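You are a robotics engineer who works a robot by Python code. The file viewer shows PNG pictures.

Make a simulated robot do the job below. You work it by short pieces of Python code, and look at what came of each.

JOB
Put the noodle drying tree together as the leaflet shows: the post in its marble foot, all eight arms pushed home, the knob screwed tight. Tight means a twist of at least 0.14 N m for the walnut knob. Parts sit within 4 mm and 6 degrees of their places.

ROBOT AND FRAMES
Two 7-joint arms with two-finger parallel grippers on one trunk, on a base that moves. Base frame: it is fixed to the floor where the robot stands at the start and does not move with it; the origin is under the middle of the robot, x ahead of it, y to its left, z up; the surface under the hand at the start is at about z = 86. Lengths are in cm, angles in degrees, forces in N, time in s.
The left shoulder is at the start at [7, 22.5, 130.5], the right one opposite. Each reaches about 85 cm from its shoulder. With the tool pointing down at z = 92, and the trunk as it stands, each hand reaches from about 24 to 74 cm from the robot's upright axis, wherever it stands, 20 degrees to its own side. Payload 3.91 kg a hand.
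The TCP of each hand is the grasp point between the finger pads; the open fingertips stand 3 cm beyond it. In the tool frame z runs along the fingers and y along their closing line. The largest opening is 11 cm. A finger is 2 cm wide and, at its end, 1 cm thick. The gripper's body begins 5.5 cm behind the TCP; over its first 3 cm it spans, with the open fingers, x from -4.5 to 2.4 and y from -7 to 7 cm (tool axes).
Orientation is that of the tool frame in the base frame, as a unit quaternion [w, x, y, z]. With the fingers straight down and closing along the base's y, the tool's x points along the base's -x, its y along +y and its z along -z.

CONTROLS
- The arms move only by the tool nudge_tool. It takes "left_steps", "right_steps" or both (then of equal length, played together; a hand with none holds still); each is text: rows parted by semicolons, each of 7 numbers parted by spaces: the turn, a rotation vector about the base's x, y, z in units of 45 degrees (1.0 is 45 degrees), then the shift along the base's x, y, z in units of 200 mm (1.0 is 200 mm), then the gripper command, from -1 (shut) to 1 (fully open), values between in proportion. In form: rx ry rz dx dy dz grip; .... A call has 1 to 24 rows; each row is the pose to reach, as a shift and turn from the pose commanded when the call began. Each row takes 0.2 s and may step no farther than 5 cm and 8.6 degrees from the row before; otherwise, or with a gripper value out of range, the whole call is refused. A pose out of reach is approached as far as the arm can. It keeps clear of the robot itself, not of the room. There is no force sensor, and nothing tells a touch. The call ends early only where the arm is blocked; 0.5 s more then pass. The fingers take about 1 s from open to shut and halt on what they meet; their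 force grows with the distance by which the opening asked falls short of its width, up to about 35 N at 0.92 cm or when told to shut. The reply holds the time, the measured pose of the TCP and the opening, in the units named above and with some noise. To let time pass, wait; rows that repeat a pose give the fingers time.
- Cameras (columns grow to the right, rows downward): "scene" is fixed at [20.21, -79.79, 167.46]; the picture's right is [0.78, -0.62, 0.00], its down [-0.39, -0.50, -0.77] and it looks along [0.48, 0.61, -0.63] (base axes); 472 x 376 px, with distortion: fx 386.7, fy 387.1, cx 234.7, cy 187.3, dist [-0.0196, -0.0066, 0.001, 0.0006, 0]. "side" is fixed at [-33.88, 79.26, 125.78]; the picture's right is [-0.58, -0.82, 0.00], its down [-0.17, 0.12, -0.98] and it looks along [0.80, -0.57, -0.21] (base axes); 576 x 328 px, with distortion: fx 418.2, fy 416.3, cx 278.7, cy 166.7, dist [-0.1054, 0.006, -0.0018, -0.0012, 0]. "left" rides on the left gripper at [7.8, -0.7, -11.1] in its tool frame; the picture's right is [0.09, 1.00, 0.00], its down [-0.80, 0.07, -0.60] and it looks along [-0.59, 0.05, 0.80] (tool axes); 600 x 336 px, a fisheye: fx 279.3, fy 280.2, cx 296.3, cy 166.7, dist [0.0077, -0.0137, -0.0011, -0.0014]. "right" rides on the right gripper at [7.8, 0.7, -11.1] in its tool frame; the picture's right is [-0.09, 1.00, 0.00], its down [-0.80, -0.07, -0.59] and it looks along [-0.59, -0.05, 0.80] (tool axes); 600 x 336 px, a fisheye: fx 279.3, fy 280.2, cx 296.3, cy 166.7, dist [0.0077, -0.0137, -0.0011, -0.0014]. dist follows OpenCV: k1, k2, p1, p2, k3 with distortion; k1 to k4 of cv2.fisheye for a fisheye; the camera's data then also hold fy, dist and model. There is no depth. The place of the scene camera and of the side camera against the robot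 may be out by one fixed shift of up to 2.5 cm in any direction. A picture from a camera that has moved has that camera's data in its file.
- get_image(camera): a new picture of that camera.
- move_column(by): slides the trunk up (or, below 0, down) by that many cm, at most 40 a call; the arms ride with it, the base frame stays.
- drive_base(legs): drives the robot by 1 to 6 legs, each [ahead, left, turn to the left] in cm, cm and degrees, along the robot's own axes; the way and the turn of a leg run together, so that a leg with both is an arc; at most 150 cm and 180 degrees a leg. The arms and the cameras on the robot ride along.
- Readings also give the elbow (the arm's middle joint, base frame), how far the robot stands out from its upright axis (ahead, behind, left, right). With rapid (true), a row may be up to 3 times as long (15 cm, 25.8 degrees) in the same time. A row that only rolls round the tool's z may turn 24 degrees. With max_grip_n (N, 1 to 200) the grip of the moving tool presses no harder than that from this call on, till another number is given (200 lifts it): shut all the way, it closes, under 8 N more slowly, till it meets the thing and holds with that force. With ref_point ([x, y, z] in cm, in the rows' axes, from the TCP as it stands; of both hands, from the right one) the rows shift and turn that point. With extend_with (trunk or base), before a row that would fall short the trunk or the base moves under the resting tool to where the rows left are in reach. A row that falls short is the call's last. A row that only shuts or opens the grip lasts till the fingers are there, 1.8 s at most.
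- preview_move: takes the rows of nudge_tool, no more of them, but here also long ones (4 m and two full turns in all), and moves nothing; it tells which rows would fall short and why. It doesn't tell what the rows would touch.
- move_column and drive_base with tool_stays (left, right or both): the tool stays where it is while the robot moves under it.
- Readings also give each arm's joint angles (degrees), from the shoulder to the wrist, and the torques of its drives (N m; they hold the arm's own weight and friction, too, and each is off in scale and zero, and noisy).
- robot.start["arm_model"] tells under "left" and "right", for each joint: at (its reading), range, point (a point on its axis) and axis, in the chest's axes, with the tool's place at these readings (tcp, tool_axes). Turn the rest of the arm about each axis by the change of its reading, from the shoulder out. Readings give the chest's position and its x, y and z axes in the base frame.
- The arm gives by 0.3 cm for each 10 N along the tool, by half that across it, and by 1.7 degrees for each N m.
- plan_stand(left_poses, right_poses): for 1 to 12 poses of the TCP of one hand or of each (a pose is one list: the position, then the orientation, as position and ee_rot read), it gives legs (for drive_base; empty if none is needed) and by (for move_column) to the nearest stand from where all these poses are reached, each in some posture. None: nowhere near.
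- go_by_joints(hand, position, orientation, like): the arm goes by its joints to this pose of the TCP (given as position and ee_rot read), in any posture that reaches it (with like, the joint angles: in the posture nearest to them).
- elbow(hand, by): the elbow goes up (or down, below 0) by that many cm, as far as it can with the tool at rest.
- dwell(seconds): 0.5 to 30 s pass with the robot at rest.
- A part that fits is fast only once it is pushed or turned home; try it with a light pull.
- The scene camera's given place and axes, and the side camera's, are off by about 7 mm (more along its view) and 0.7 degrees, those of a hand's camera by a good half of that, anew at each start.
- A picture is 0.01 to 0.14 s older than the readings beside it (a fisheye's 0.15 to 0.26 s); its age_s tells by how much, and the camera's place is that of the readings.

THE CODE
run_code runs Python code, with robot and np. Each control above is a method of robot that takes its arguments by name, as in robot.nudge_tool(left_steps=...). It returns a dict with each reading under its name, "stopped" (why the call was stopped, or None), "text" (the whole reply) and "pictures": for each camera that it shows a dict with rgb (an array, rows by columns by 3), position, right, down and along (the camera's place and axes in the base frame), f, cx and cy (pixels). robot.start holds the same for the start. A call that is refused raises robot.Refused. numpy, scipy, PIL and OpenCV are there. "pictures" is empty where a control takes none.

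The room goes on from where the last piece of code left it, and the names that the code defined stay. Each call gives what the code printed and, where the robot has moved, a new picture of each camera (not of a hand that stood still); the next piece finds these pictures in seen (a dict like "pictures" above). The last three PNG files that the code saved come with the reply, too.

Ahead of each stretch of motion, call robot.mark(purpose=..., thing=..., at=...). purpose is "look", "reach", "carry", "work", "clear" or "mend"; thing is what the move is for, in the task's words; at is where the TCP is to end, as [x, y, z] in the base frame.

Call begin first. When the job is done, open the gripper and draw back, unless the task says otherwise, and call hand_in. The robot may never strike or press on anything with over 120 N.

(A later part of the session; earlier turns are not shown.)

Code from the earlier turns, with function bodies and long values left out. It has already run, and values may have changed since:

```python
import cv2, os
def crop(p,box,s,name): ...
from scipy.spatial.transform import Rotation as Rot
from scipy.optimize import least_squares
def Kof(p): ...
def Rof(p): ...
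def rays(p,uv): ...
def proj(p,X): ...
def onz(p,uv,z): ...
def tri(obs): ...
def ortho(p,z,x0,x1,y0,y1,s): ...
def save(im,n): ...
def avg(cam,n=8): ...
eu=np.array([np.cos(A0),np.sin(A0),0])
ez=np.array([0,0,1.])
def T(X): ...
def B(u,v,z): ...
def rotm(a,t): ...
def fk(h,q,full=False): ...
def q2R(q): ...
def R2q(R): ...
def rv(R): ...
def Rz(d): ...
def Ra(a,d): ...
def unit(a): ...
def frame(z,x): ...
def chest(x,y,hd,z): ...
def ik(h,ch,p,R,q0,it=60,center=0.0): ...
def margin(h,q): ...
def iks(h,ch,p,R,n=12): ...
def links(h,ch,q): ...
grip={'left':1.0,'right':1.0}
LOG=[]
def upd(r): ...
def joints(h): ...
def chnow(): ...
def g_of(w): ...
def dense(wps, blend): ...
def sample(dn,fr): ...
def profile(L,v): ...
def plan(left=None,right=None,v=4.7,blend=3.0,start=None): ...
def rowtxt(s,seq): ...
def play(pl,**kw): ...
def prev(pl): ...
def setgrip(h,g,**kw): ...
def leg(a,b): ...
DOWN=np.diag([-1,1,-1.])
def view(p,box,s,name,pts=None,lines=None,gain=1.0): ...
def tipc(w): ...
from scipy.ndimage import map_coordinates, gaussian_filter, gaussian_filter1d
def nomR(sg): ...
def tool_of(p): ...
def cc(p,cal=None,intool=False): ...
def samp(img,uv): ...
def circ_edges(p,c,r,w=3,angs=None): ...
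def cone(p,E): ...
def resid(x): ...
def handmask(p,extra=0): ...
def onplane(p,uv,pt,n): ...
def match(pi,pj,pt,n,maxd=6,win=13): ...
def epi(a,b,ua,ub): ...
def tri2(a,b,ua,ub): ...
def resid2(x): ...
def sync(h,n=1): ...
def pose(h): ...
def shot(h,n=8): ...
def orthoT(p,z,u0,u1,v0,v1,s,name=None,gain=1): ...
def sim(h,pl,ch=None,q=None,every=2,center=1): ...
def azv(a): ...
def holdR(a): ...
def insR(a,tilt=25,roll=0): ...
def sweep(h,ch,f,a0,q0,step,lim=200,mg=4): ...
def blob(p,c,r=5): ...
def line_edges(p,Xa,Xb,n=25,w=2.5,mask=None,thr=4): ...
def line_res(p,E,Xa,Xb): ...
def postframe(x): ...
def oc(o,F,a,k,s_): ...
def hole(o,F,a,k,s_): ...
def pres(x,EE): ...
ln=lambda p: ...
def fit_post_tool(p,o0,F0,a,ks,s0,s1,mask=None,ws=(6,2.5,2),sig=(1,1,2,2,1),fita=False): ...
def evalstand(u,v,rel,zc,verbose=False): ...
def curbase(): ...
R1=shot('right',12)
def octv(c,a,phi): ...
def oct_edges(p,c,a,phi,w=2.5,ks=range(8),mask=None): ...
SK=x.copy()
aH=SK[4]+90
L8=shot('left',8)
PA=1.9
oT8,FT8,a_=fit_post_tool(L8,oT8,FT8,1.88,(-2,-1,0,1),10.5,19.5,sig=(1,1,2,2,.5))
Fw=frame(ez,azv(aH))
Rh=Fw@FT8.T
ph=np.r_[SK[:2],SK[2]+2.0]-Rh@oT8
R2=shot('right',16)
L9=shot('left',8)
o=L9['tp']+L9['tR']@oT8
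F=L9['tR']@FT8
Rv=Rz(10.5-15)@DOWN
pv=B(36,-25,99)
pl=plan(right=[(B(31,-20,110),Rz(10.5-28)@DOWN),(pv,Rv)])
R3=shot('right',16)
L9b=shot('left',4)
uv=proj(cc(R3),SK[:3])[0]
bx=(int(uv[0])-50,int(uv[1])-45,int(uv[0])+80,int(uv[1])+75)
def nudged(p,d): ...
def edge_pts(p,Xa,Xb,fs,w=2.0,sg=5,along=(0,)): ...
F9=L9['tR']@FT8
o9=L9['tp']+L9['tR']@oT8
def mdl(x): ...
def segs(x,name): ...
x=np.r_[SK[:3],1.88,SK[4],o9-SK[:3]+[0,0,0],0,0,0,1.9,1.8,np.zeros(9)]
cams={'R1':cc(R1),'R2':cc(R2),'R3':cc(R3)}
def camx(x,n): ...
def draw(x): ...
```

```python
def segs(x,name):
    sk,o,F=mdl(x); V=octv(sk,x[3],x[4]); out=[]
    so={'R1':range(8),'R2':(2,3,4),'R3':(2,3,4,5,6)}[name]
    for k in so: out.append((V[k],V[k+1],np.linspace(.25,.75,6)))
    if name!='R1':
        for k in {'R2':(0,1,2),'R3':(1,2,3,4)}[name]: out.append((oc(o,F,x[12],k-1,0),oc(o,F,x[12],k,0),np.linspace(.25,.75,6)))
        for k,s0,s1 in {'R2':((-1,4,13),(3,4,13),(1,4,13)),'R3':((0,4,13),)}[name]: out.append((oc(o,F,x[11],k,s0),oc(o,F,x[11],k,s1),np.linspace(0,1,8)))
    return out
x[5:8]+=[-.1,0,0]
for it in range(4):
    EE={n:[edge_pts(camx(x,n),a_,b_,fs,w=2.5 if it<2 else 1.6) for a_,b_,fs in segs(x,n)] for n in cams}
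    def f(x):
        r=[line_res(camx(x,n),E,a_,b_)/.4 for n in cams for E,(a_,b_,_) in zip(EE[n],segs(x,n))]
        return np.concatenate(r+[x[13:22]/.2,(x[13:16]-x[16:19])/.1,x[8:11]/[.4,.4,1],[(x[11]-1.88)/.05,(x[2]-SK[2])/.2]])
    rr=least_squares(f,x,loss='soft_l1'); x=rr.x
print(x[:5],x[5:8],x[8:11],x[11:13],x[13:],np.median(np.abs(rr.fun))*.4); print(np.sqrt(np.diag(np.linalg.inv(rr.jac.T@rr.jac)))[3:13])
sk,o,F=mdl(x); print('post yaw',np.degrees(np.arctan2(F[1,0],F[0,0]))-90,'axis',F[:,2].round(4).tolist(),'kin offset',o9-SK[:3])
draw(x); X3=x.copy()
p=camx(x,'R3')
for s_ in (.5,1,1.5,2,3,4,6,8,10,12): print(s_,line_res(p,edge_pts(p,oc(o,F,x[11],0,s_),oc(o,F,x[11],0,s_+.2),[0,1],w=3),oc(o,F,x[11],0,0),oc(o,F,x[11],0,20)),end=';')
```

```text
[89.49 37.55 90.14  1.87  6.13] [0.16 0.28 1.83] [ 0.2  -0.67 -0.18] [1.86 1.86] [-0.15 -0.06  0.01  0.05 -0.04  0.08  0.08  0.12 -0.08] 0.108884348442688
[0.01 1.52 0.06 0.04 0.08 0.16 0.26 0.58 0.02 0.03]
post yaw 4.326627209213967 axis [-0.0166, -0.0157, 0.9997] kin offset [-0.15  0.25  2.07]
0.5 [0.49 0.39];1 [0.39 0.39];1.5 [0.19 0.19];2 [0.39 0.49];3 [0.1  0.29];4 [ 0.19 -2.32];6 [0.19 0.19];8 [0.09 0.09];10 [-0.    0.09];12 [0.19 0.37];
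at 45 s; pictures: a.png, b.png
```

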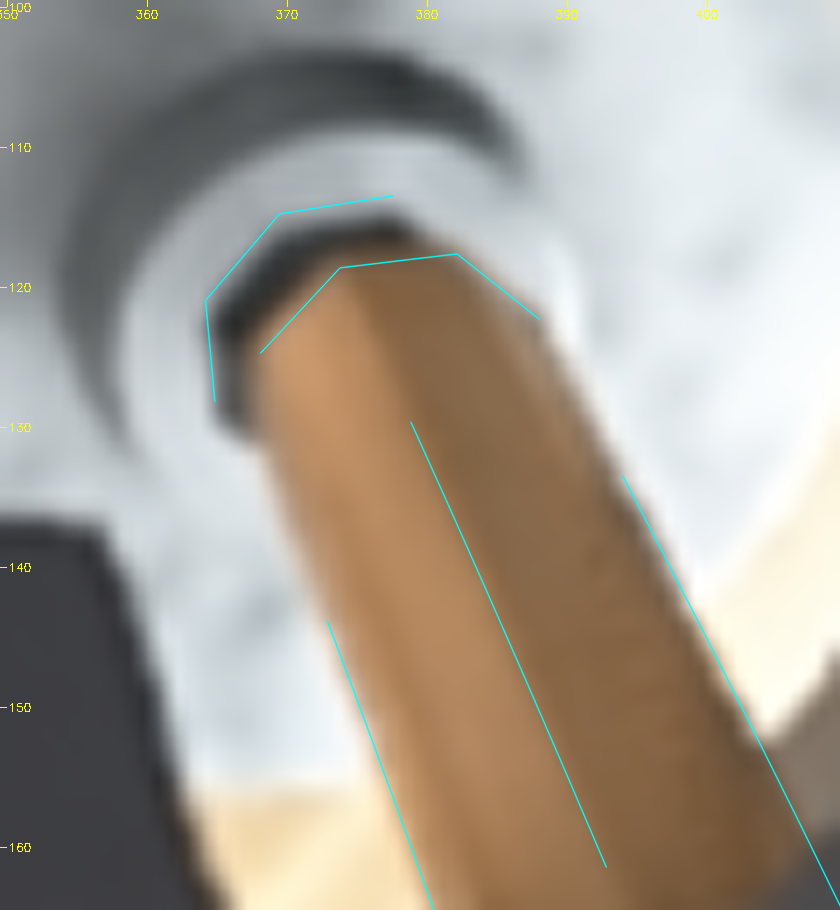

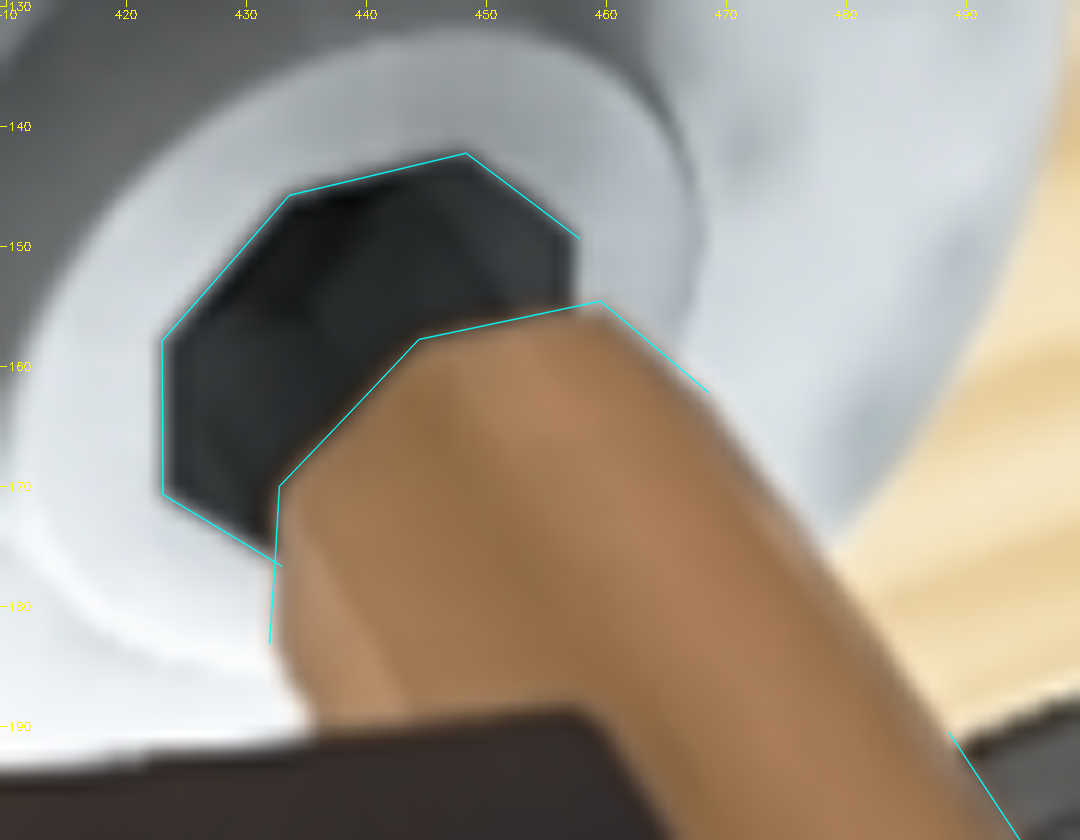

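```python
g=lambda p:cv2.cvtColor(p['rgb'],cv2.COLOR_RGB2GRAY).astype(np.float32)
m=np.zeros((336,600),np.uint8); m[72:100,350:410]=255; m[20:130,140:250]=255
Wm=np.eye(2,3,dtype=np.float32); cv2.findTransformECC(g(R1),g(R2),Wm,cv2.MOTION_TRANSLATION,(3,100,1e-6),m,3); print(Wm)
R2a=dict(R1); R2a['rgb']=cv2.warpAffine(R2['rgb'],Wm,(600,336),flags=cv2.INTER_CUBIC|cv2.WARP_INVERSE_MAP); cams['R2']=cc(R2a)
def segs(x,name):
    sk,o,F=mdl(x); V=octv(sk,x[3],x[4]); out=[]
    for k in {'R1':range(8),'R2':(),'R3':(2,3,4,5,6)}[name]: out.append((V[k],V[k+1],np.linspace(.25,.75,6)))
    if name=='R3': out.append((V[1],V[2],np.linspace(.7,.9,3)))
    if name!='R1':
        for k in {'R2':(0,),'R3':(1,2,3,4)}[name]: out.append((oc(o,F,x[12],k-1,0),oc(o,F,x[12],k,0),np.linspace(.25,.75,6)))
        for k,s0,s1 in {'R2':((-1,1,13),(3,1.5,13),(1,1,13)),'R3':((0,1,13),)}[name]: out.append((oc(o,F,x[11],k,s0),oc(o,F,x[11],k,s1),np.linspace(0,1,12)))
    return out
x[13:19]=0
for it in range(4):
    EE={n:[edge_pts(camx(x,n),a_,b_,fs,w=2.5 if it<2 else 1.6) for a_,b_,fs in segs(x,n)] for n in cams}
    def f(x):
        r=[line_res(camx(x,n),E,a_,b_)/.4 for n in cams for E,(a_,b_,_) in zip(EE[n],segs(x,n))]
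        return np.concatenate(r+[x[13:22]/.2,(x[13:16]-x[16:19])/.002,x[8:11]/[.3,.3,.7],[(x[11]-1.88)/.05,(x[2]-SK[2])/.2,(x[11]-x[12])/.02]])
    rr=least_squares(f,x,loss='soft_l1'); x=rr.x
print(x[:5],x[5:8],x[8:11],x[11:13],x[13:],np.median(np.abs(rr.fun))*.4); print(np.sqrt(np.diag(np.linalg.inv(rr.jac.T@rr.jac)))[3:13])
sk,o,F=mdl(x); print('post yaw',np.degrees(np.arctan2(F[1,0],F[0,0]))-90,'axis',F[:,2].round(4).tolist(),'kin offset',o9-SK[:3])
draw(x); X3=x.copy()
```

```text
[[1.   0.   0.47]
 [0.   1.   0.26]]
[89.6  37.57 90.11  1.88  6.55] [0.35 0.39 1.68] [ 0.18 -0.84 -0.42] [1.88 1.88] [-0.05 -0.04  0.   -0.05 -0.04  0.    0.1   0.08  0.02] 0.09958827484051748
[0.01 1.45 0.04 0.02 0.05 0.13 0.21 0.5  0.02 0.02]
post yaw 4.086051985861857 axis [-0.0196, -0.0152, 0.9997] kin offset [-0.15  0.25  2.07]
at 45 s; pictures: a.png, b.png
```

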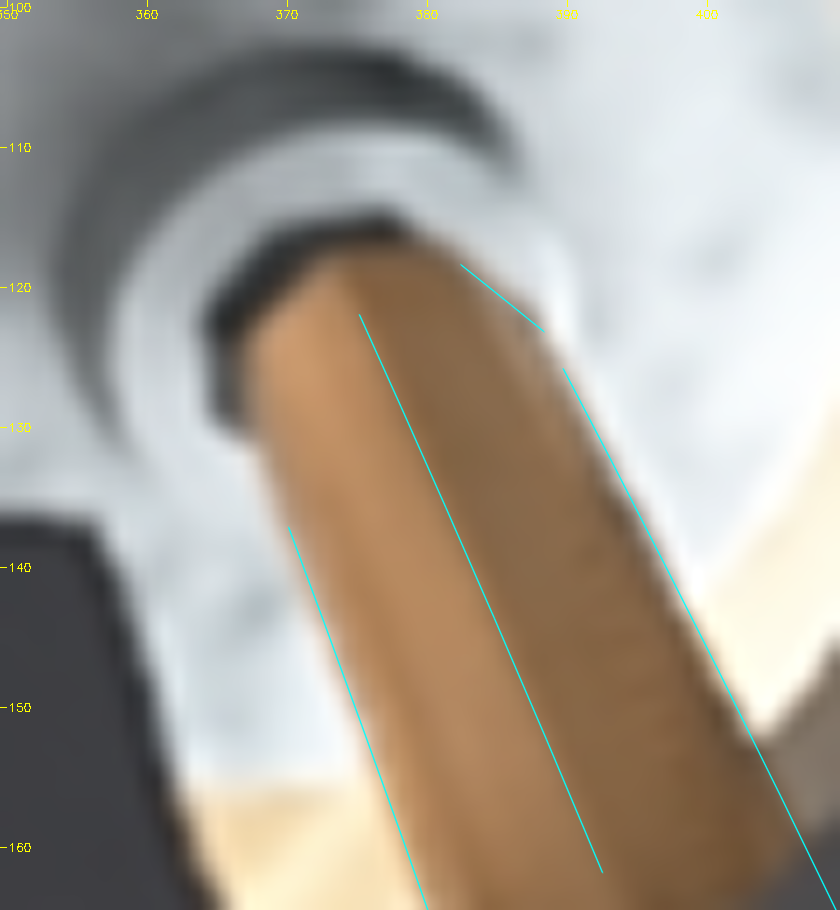

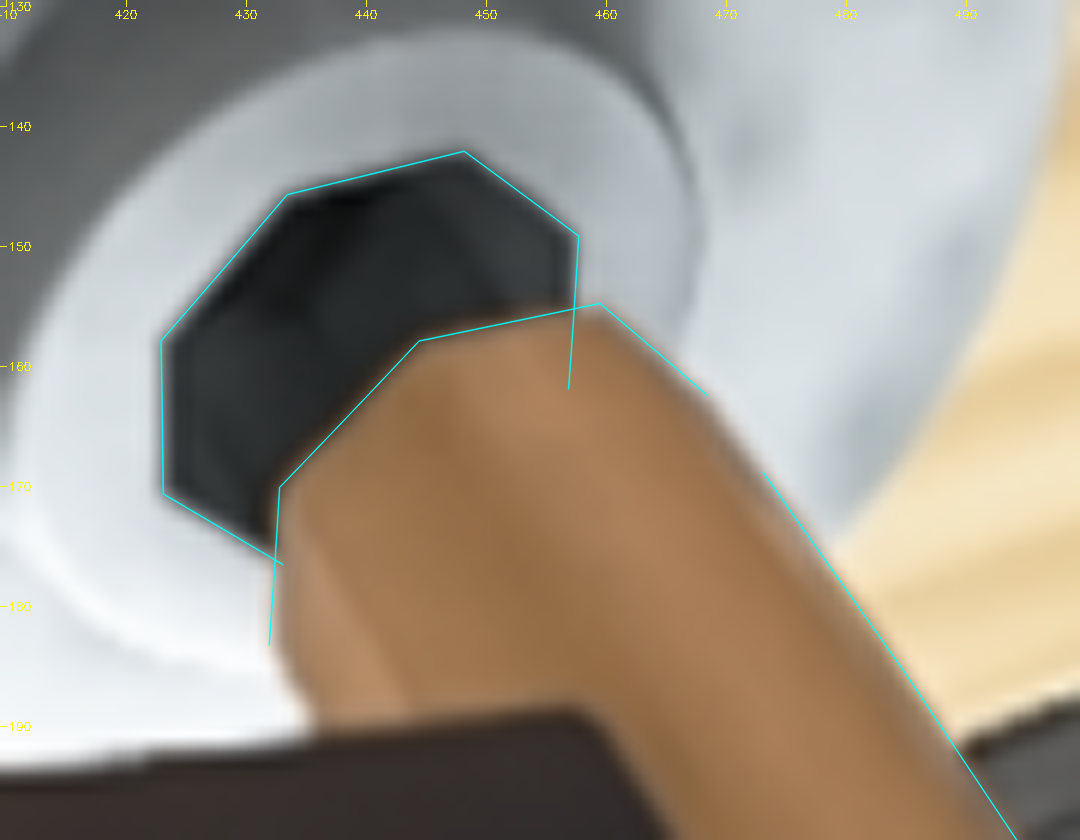

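```python
def rel(h,seq,pivot=None,show=True,**kw):
    # seq: rows (shift cm, rotvec deg[, grip]) from the commanded pose, turning about pivot
    p,R=pose(h); rows=[]; g=grip[h]
    for e in seq:
        Rr=Rot.from_rotvec(np.radians(e[1])).as_matrix(); d=np.array(e[0],float)
        if pivot is not None: d=d+(Rr-np.eye(3))@(p-pivot)
        g=e[2] if len(e)>2 else g
        rows.append(' '.join('%.5f'%v for v in np.r_[np.array(e[1])/45.,d/20,g]))
    r=upd(robot.nudge_tool(**{h+'_steps':'; '.join(rows)},**kw)); grip[h]=g; p2,R2_=pose(h)
    if show: print(h,'moved',p2-p,np.degrees(rv(R2_@R.T)),'asked',d,'pos',r[h+'_position'],'open',r[h+'_opening'],'tq',r[h+'_joint torques'],r['stopped'])
    return r
robot.mark(purpose='carry',thing='post',at=[round(SK[0],1),round(SK[1],1),104])
w=np.degrees(np.cross(unit([-.011,-.014,1]),ez))+[0,0,1.2]; d=np.array([-.2,-.31,-1.45]); print(w)
rel('left',[(d*[.7,.7,.5],w*.7),(d,w)],pivot=o9)
R4=shot('right',16); L10=shot('left',4)
view(R4,(400,120,500,200),12,'a.png');
```

```text
[-0.8   0.63  1.2 ]
left moved [ 0.08 -0.17 -1.47] [-1.28  0.44  0.9 ] asked [-0.02 -0.06 -1.46] pos [89.41, 38.46, 108.43] open 3.77 tq [9.49, -2.97, 5.58, 8.75, 0.75, 1.35, -0.02] None
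at 46 s; pictures: scene, left, side, a.png
```

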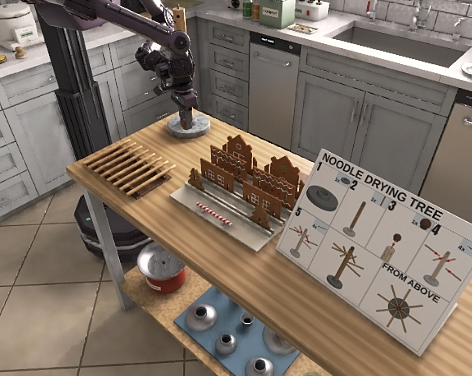

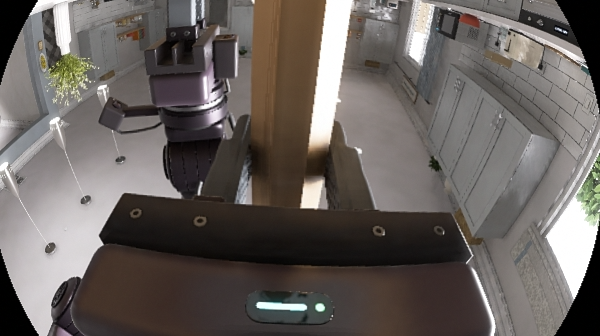

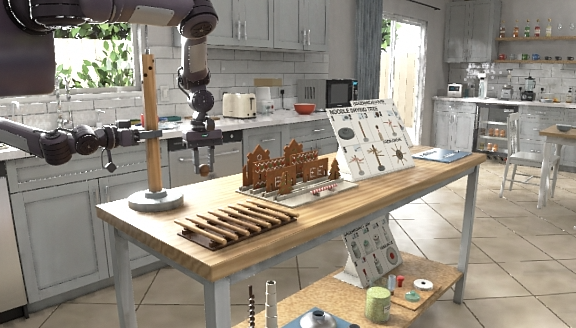

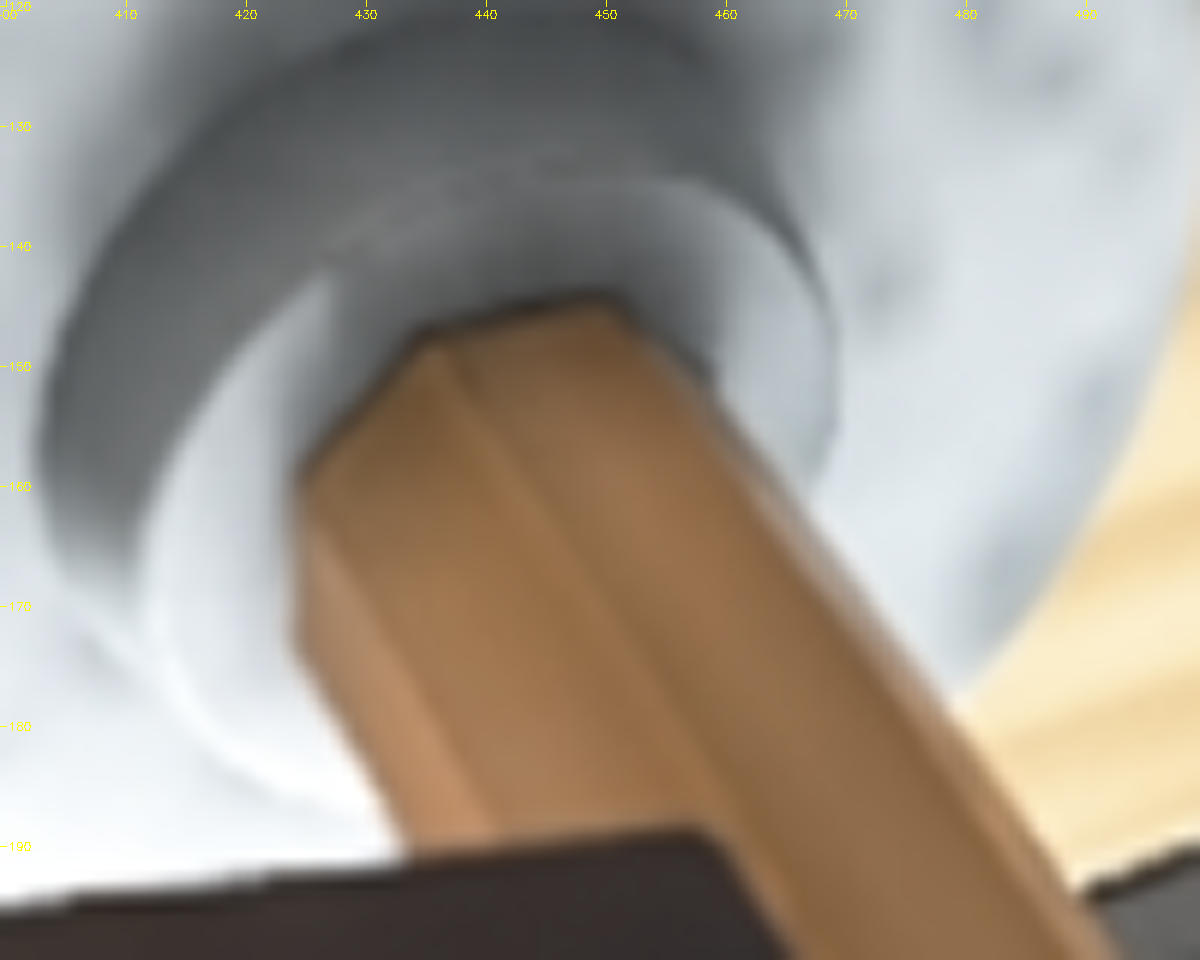

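```python
def register(pa,pb,boxes,mode=cv2.MOTION_TRANSLATION):
    m=np.zeros(pa['rgb'].shape[:2],np.uint8)
    for x0,y0,x1,y1 in boxes: m[y0:y1,x0:x1]=255
    hp=lambda p:(lambda I:(gaussian_filter(I,.7)-gaussian_filter(I,3)).astype(np.float32))(cv2.cvtColor(p['rgb'],cv2.COLOR_RGB2GRAY).astype(float))
    W=np.eye(2,3,dtype=np.float32); cv2.findTransformECC(hp(pa),hp(pb),W,mode,(3,100,1e-6),m,1); return W
W=register(R3,R4,[(362,55,505,118),(480,100,505,175),(395,140,412,172)]); print(W)
def aligned(pref,p,W):
    q=dict(pref); q['rgb']=cv2.warpAffine(p['rgb'],W,(600,336),flags=cv2.INTER_CUBIC|cv2.WARP_INVERSE_MAP); return q
c3=camx(X3,'R3'); c4=aligned(c3,R4,W); sk=X3[:3]
F10=L10['tR']@FT8; print('axis',F10[:,2].round(4).tolist(),'yaw',np.degrees(np.arctan2(F10[1,0],F10[0,0]))-90,'kin',L10['tp']+L10['tR']@oT8-sk)
for h in (0,.15,.3,.5):
    y=np.r_[-.8*h+.1,-.6*h,0,0]
    def sg(y):
        o=sk+[y[0],y[1],h]; F=Rot.from_rotvec(np.radians([y[2],y[3],0])).as_matrix()@F10
        return [(oc(o,F,1.88,k-1,0),oc(o,F,1.88,k,0),np.linspace(.25,.75,6)) for k in (4,)]+[(oc(o,F,1.88,0,1),oc(o,F,1.88,0,14),np.linspace(0,1,14)),(oc(o,F,1.88,4,.3),oc(o,F,1.88,4,2.3),np.linspace(0,1,6))]
    for it in range(3):
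        E=[edge_pts(c4,*s_,w=2) for s_ in sg(y)]
        y=least_squares(lambda y:np.concatenate([line_res(c4,e,s_[0],s_[1])/.4 for e,s_ in zip(E,sg(y))]+[y[2:]/.4]),y,loss='soft_l1').x
    print(h,y)
    if h==.3: o=sk+[y[0],y[1],h]; view(c4,(410,130,500,200),12,'a.png',lines=[proj(c4,octv(sk,1.88,6)),proj(c4,[oc(o,F10,1.88,k,0) for k in range(-1,5)])])
sd=avg('side',16); view(sd,(120,160,195,220),14,'b.png');
```

```text
[[1.   0.   1.38]
 [0.   1.   0.91]]
axis [0.0033, 0.0104, 0.9999] yaw 5.434664241872298 kin [-0.13 -0.23  0.64]
0 [ 0.11 -0.08  0.02  0.  ]
0.15 [ 0.04 -0.13  0.01  0.02]
0.3 [-0.04 -0.18  0.09  0.1 ]
0.5 [-0.17 -0.27  0.14  0.16]
at 46 s; pictures: a.png, b.png
```

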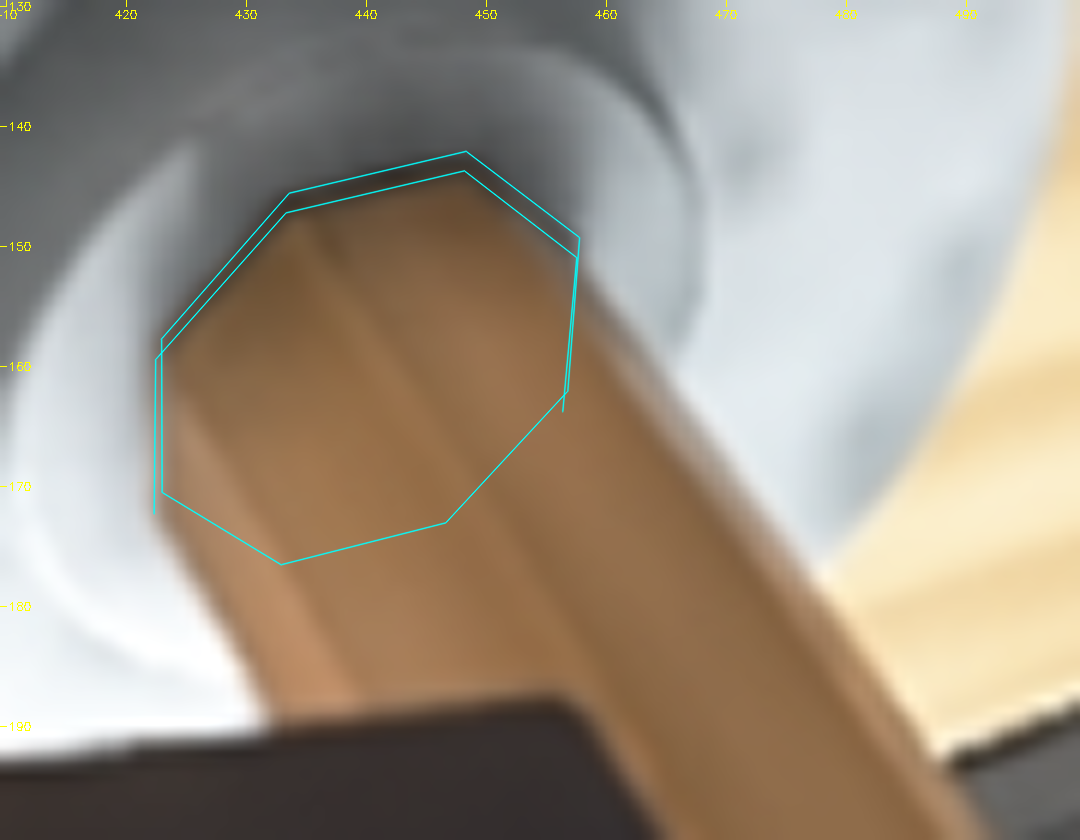

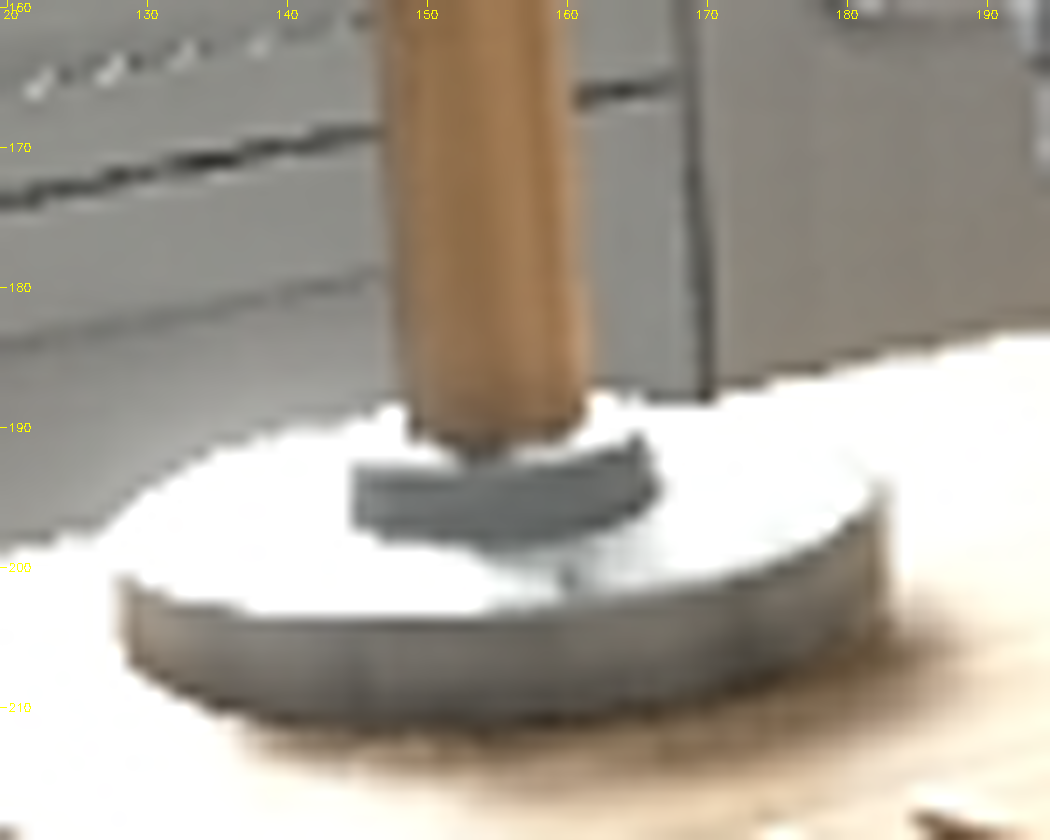

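```python
rel('left',[([.04,.17,-.1],[0,0,0]),([.04,.17,-.4],[0,0,0]),([.04,.17,-.7],[0,0,0])])
R5=shot('right',16); L11=shot('left',4)
W=register(R3,R5,[(362,55,505,118),(480,100,505,175),(395,140,412,172)]); print(W); c5=aligned(c3,R5,W)
view(c5,(410,130,500,200),12,'a.png'); sd=avg('side',16); view(sd,(120,160,195,220),14,'b.png');
F11=L11['tR']@FT8; print('axis',F11[:,2].round(4).tolist(),'kin',L11['tp']+L11['tR']@oT8-sk)
```

```text
left moved [ 0.03  0.2  -0.7 ] [-0.24  0.15  0.07] asked [ 0.04  0.17 -0.7 ] pos [89.53, 38.54, 107.61] open 3.77 tq [8.22, -2.45, 5.13, 8.4, 1.04, 1.03, -0.21] None
[[1.   0.   1.45]
 [0.   1.   1.02]]
axis [0.0059, 0.0146, 0.9999] kin [-0.14 -0.09 -0.06]
at 47 s; pictures: scene, left, side, a.png, b.png
```

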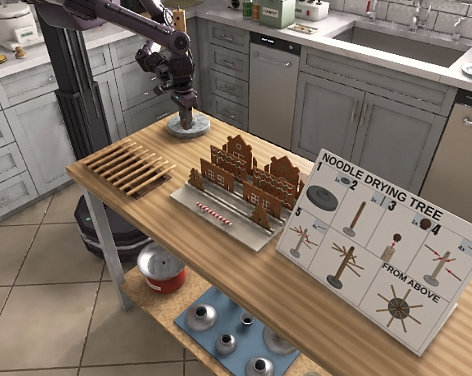

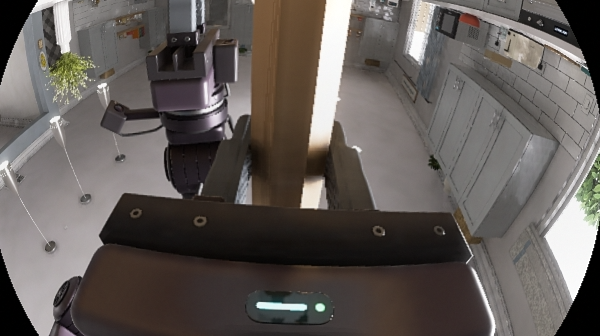

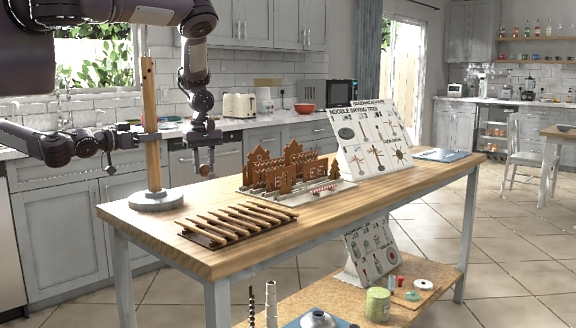

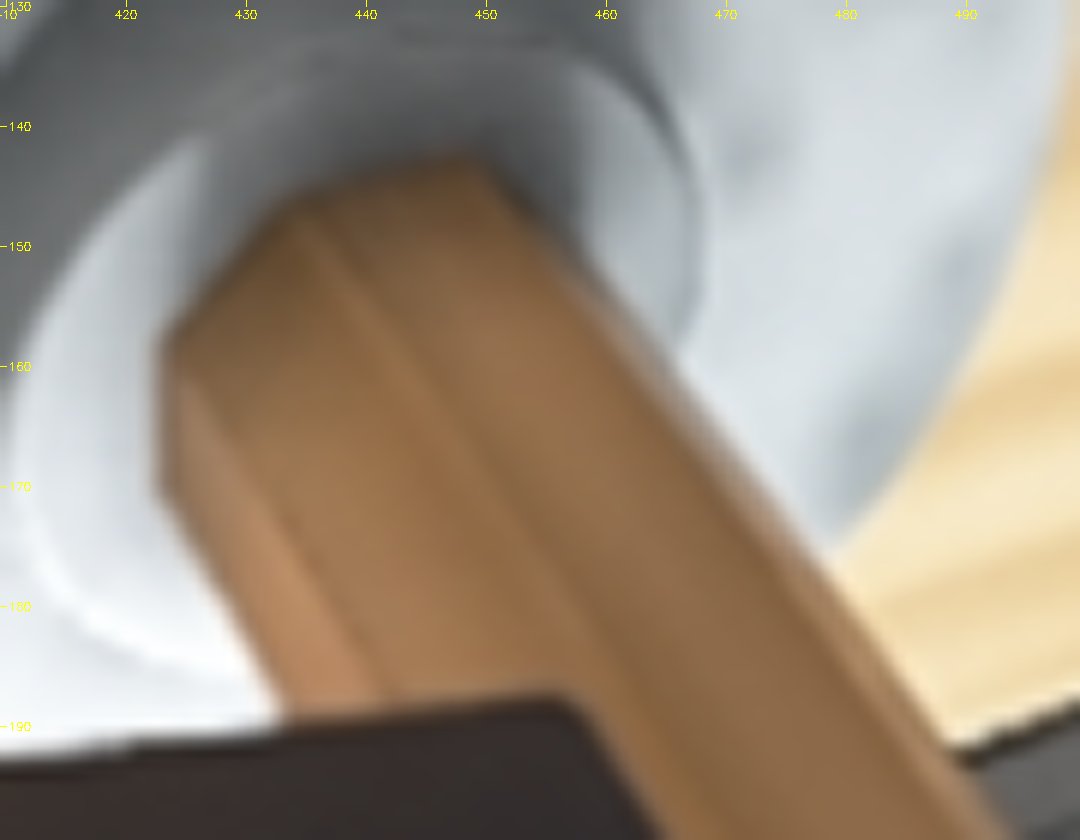

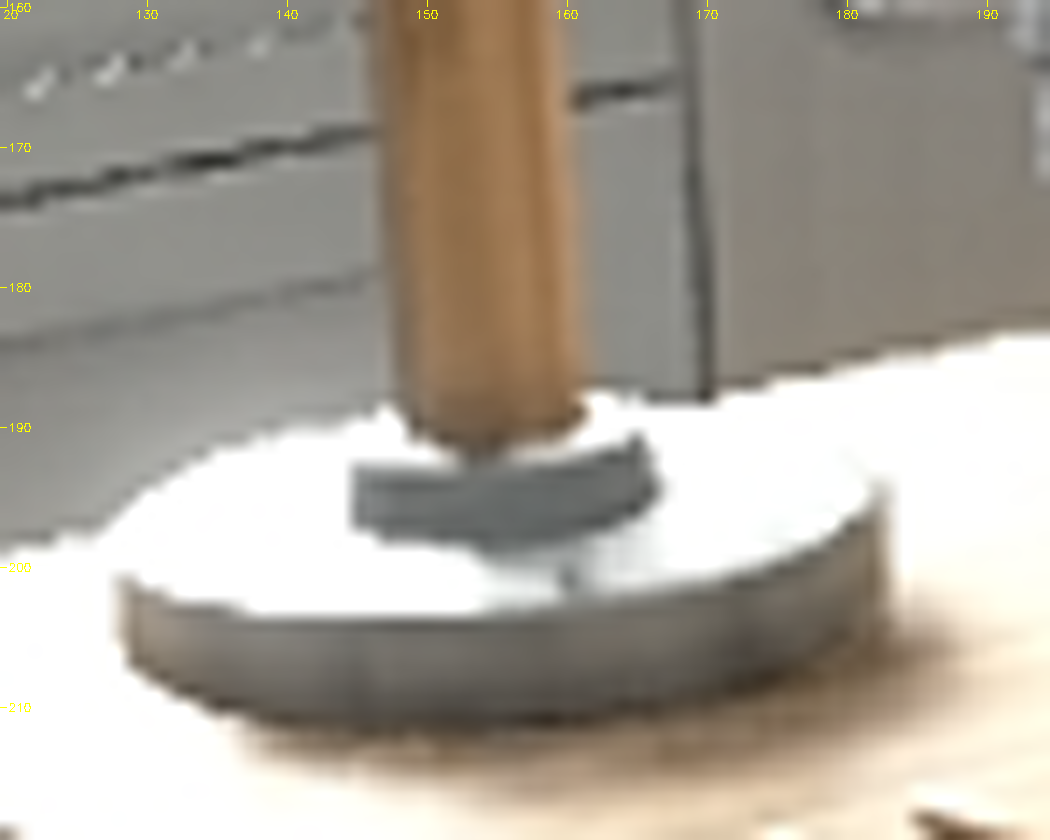

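```python
def Jw(h,r):
    u,s_,vt=np.linalg.svd(np.array(r['chest axes']).T); Rc=u@vt
    a,b,pts,axs=fk(h,r[h+'_joint angles'],True); return np.vstack([Rc@np.cross(axs,(a-pts)/100).T,Rc@axs.T])
def force(h,r,base):
    # force that the hand puts on the world (N), from the change of the drive torques
    dt=np.array(r[h+'_joint torques'])-np.mean([b[h+'_joint torques'] for b in base],0); sg=np.array([.7,.7,.5,.5,.15,.15,.08])
    A_=np.vstack([Jw(h,r).T/sg[:,None],np.c_[np.zeros((3,3)),np.eye(3)]/.5]); return np.linalg.lstsq(A_,np.r_[dt/sg,0,0,0],rcond=None)[0]
baseL=LOG[-4:-1]; print([b['left_joint torques'] for b in baseL]); print(force('left',LOG[-1],baseL))
r=rel('left',[([0,0,-.35],[.2,-.05,0]),([0,0,-.7],[.4,-.1,0]),([0,0,-1.0],[.5,-.15,0])],pivot=sk); print(force('left',r,baseL))
L12=shot('left',4); F12=L12['tR']@FT8; print('axis',F12[:,2].round(4).tolist(),'kin',L12['tp']+L12['tR']@oT8-sk)
R6=shot('right',8); W=register(R3,R6,[(362,55,505,118),(480,100,505,175),(395,140,412,172)]); print(W); view(aligned(c3,R6,W),(410,130,500,200),10,'a.png');
```

```text
[[9.62, -2.64, 5.88, 8.46, 0.89, 1.45, 0.02], [9.23, -2.32, 5.86, 8.69, 0.79, 1.25, 0.01], [9.49, -2.97, 5.58, 8.75, 0.75, 1.35, -0.02]]
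[-0.33  3.27 -0.13  0.17 -0.18  0.36]
left moved [-0.07 -0.18 -0.95] [ 0.92 -0.32  0.06] asked [-0.05 -0.15 -0.99] pos [89.35, 38.28, 106.75] open 3.77 tq [9.33, -3.23, 5.35, 7.73, 1.05, 1.26, -0.07] None
[-0.68 -0.31 -1.57 -0.31 -0.1   0.43]
axis [0.0003, -0.0015, 1.0] kin [-0.11  0.01 -1.02]
[[1.   0.   1.48]
 [0.   1.   0.94]]
at 48 s; pictures: scene, left, side, a.png
```

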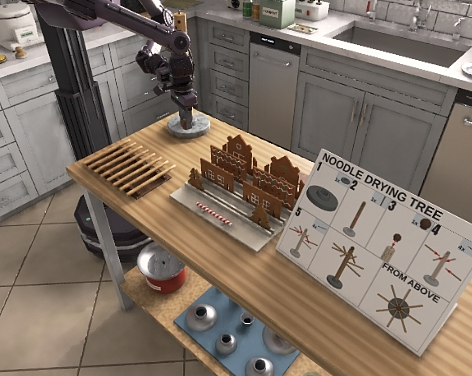

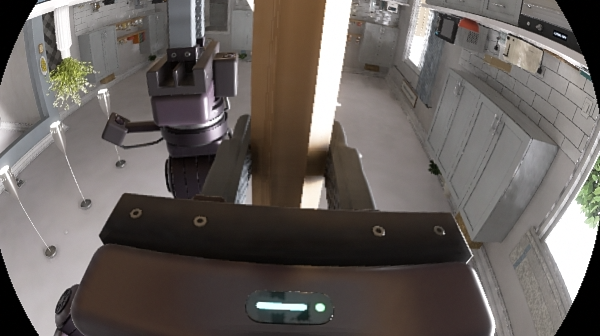

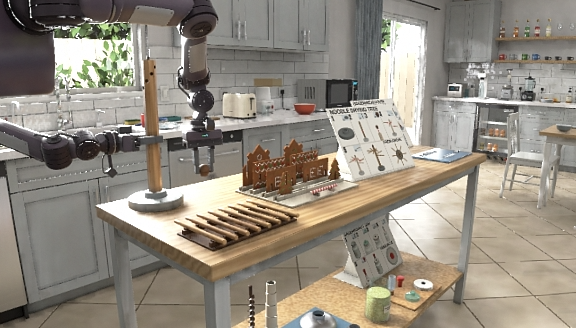

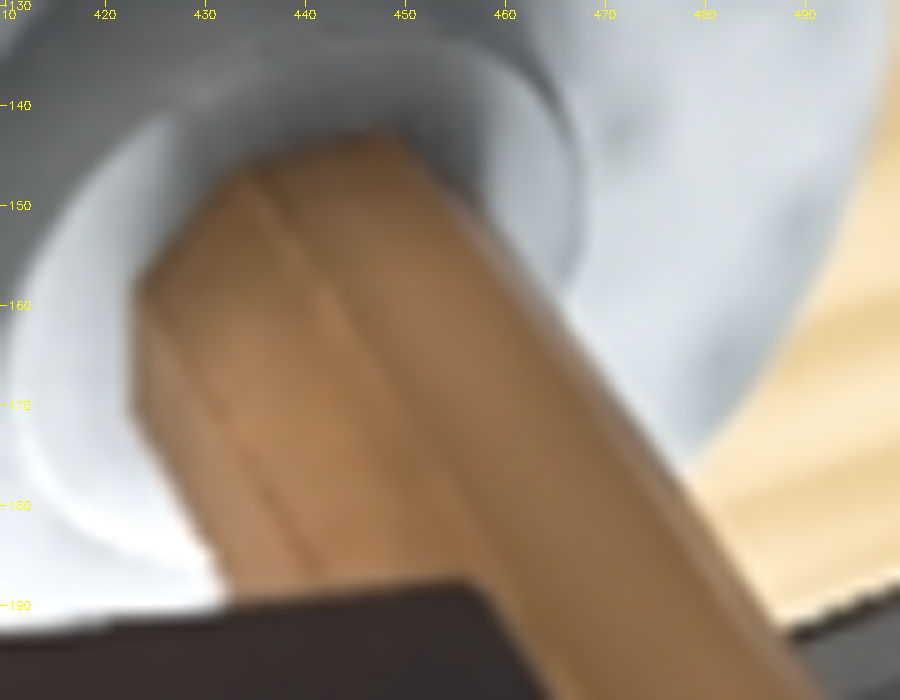

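```python
robot.mark(purpose='work',thing='post into marble foot',at=[89.4,38.3,104.3])
tot=0
for stp in (1.3,.6,.5,.4,.4,.3):
    r=rel('left',[([0,0,-stp/2],[0,0,0]),([0,0,-stp],[0,0,0])]); tot+=stp; f=force('left',r,baseL); print('  cmd',tot,'force',f)
    if f[2]<-14 or r['stopped']: break
L13=shot('left',4); F13=L13['tR']@FT8; print('axis',F13[:,2].round(4).tolist(),'kin',L13['tp']+L13['tR']@oT8-sk)
R7=shot('right',8); W=register(R3,R7,[(362,55,505,118),(480,100,505,175),(395,140,412,172)]); print(W); view(aligned(c3,R7,W),(410,130,500,200),10,'a.png');
```

```text
left moved [ 0.05  0.01 -1.16] [-0.29  0.28  0.01] asked [ 0.   0.  -1.3] pos [89.55, 38.39, 105.64] open 3.77 tq [6.9, -1.95, 4.61, 6.28, 0.98, 0.65, -0.26] None
  cmd 1.3 force [-0.04  2.59 -4.61 -0.31 -0.28  0.51]
left moved [ 0.2  -0.06 -0.77] [ 0.25 -0.02  0.04] asked [ 0.   0.  -0.6] pos [89.58, 38.36, 104.91] open 3.77 tq [7.87, -1.61, 5.78, 5.09, 0.88, 0.46, -0.18] None
  cmd 1.9 force [ 1.4  -2.72 -6.99 -0.53 -0.22  0.34]
left moved [-0.21  0.06 -0.04] [-0.21 -0.    0.01] asked [ 0.   0.  -0.5] pos [89.5, 38.34, 104.91] open 3.77 tq [4.61, 0.76, 4.25, 2.81, 0.54, -0.45, -0.14] None
  cmd 2.4 force [  2.82   1.03 -12.49  -0.62  -0.19   0.17]
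left moved [0.04 0.13 0.08] [-0.48 -0.05 -0.18] asked [ 0.   0.  -0.4] pos [89.49, 38.32, 104.89] open 3.77 tq [3.21, 0.86, 2.12, -0.15, -0.41, -1.85, -0.01] None
  cmd 2.8 force [  1.04  -3.05 -20.4   -0.63  -0.06   0.57]
axis [0.0039, 0.0111, 0.9999] kin [-0.1  -0.08 -2.9 ]
[[1.   0.   0.52]
 [0.   1.   1.3 ]]
at 51 s; pictures: scene, left, side, a.png
```

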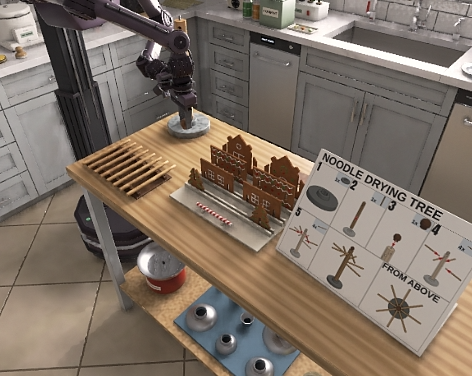

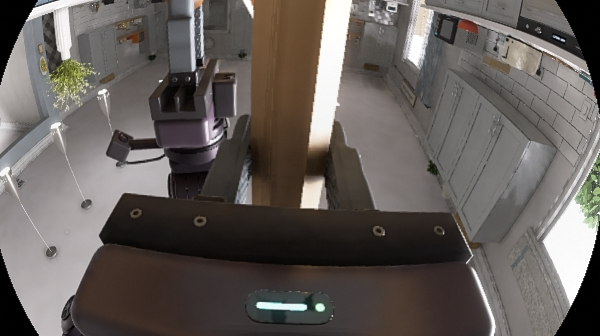

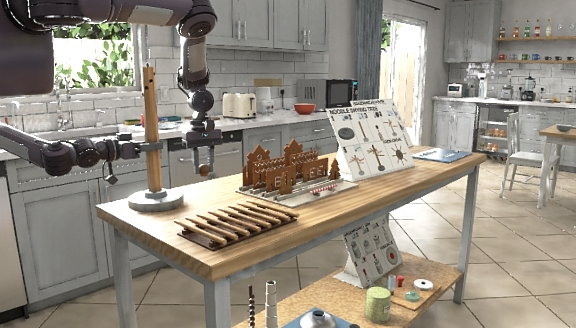

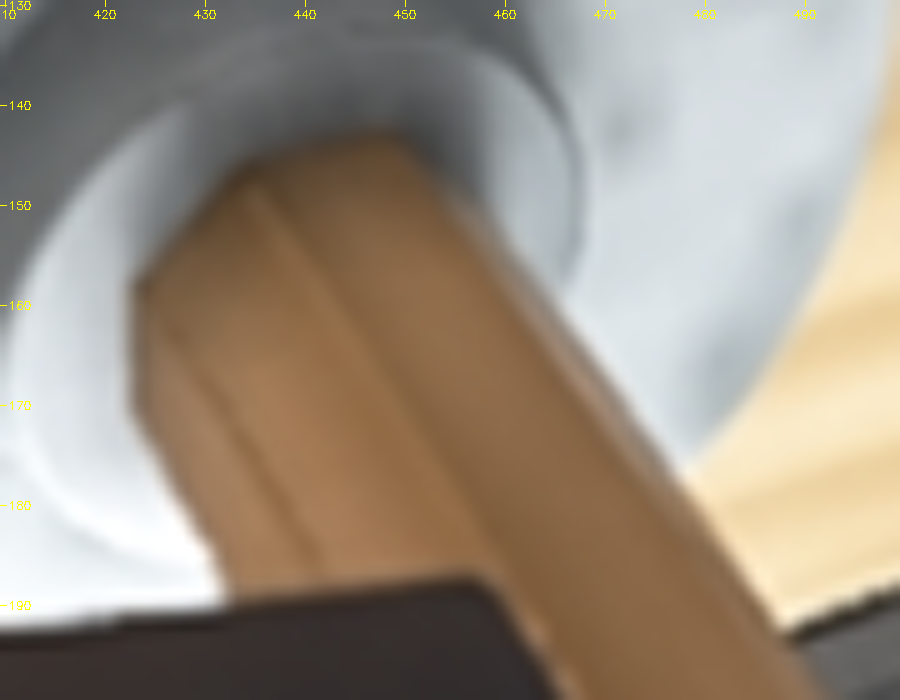

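```python
def stretch(p,lo,hi): q=dict(p); q['rgb']=np.clip((p['rgb'].astype(float)-lo)*255/(hi-lo),0,255).astype(np.uint8); return q
c1=camx(X3,'R1')
a1=view(stretch(c1,15,70),(358,108,390,140),18,None); a2=view(stretch(c1,15,70),(358,108,390,140),18,None,lines=[proj(c1,octv(sk-[0,0,d_],1.88,6)) for d_ in (3,)])
b1=view(stretch(c3,10,70),(418,135,466,183),12,None); b2=view(stretch(c3,10,70),(418,135,466,183),12,None,lines=[proj(c3,octv(sk-[0,0,d_],1.88,6)) for d_ in (3,)])
save(np.vstack([np.hstack([a1,a2]),np.hstack([b1,b2])]),'a.png')
```

```text
at 51 s; pictures: a.png
```

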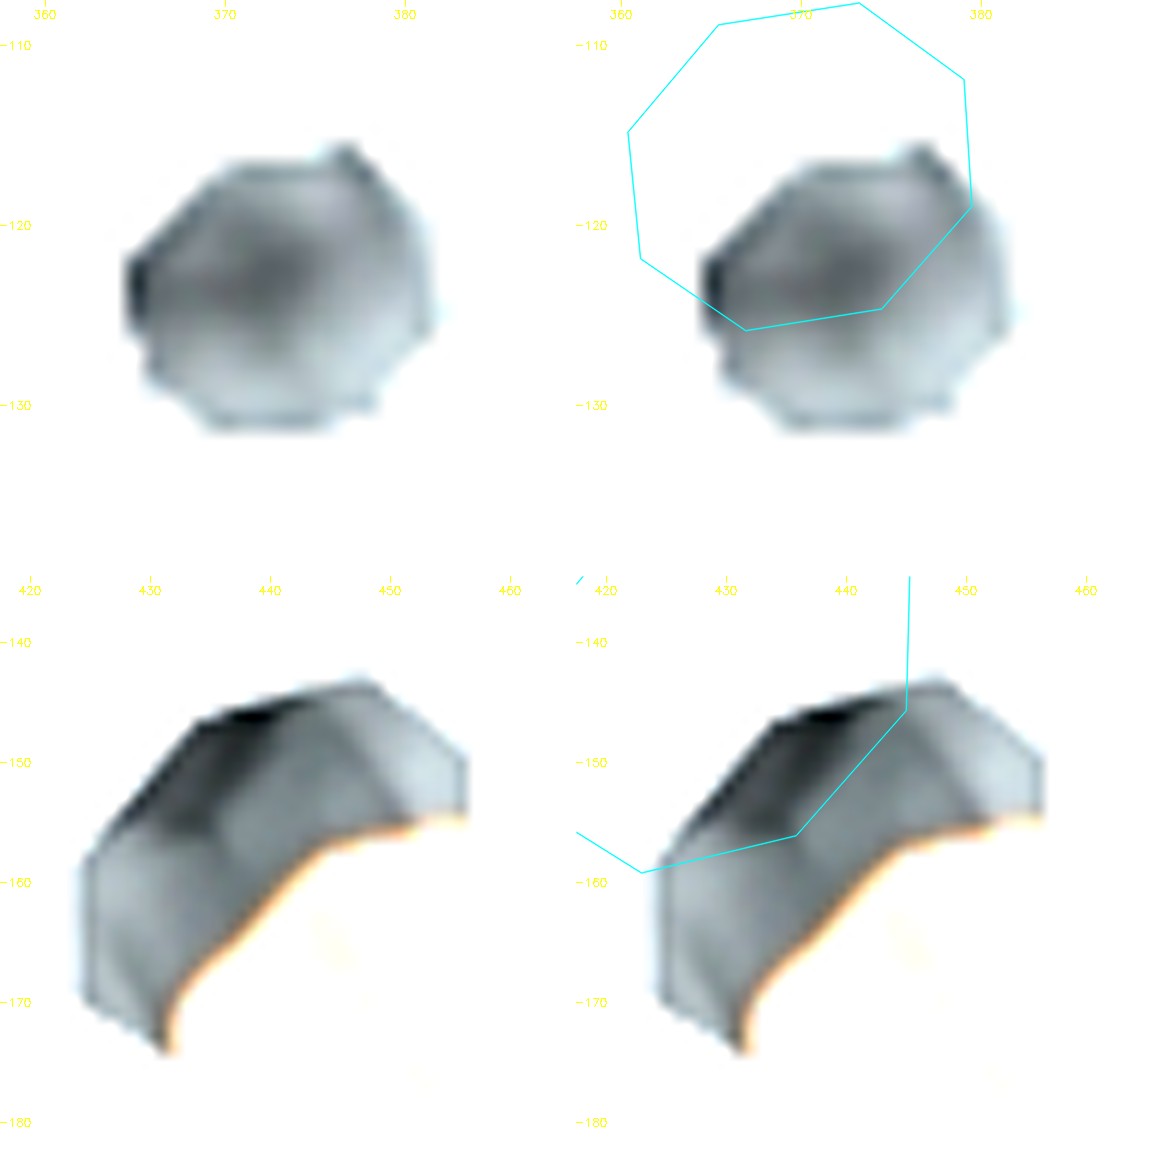

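```python
sd0=avg('side',24)
def postshift(sd1): return register(sd0,sd1,[(138,56,162,108)])[:,2]*.31
for stp in (.5,.5):
    r=rel('left',[([0,0,-stp/2],[0,0,0]),([0,0,-stp],[0,0,0])]); tot+=stp; f=force('left',r,baseL); print('  cmd',tot,'force',f,'post shift (right,down) cm',postshift(avg('side',24)))
    if f[2]<-36 or r['stopped']: break
view(avg('side',16),(110,45,200,220),6,'a.png');
```

```text
left moved [-0.06 -0.1  -0.36] [-0.77  0.07 -0.07] asked [ 0.   0.  -0.5] pos [89.56, 38.35, 104.65] open 3.76 tq [-0.94, 3.16, 0.67, -3.36, -1.29, -3.45, 0.03] None
  cmd 3.3 force [  1.93  -2.31 -28.57  -0.49   0.     0.55] post shift (right,down) cm [ 0.05 -0.03]
left moved [ 0.06 -0.18 -0.32] [-0.2  -0.01  0.29] asked [ 0.   0.  -0.5] pos [89.44, 38.3, 104.14] open 3.74 tq [-1.15, 3.06, 0.1, -3.39, -1.64, -3.7, -0.09] None
  cmd 3.8 force [  0.87  -2.47 -29.02  -0.27  -0.1    0.64] post shift (right,down) cm [ 0.08 -0.02]
at 53 s; pictures: scene, left, side, a.png
```

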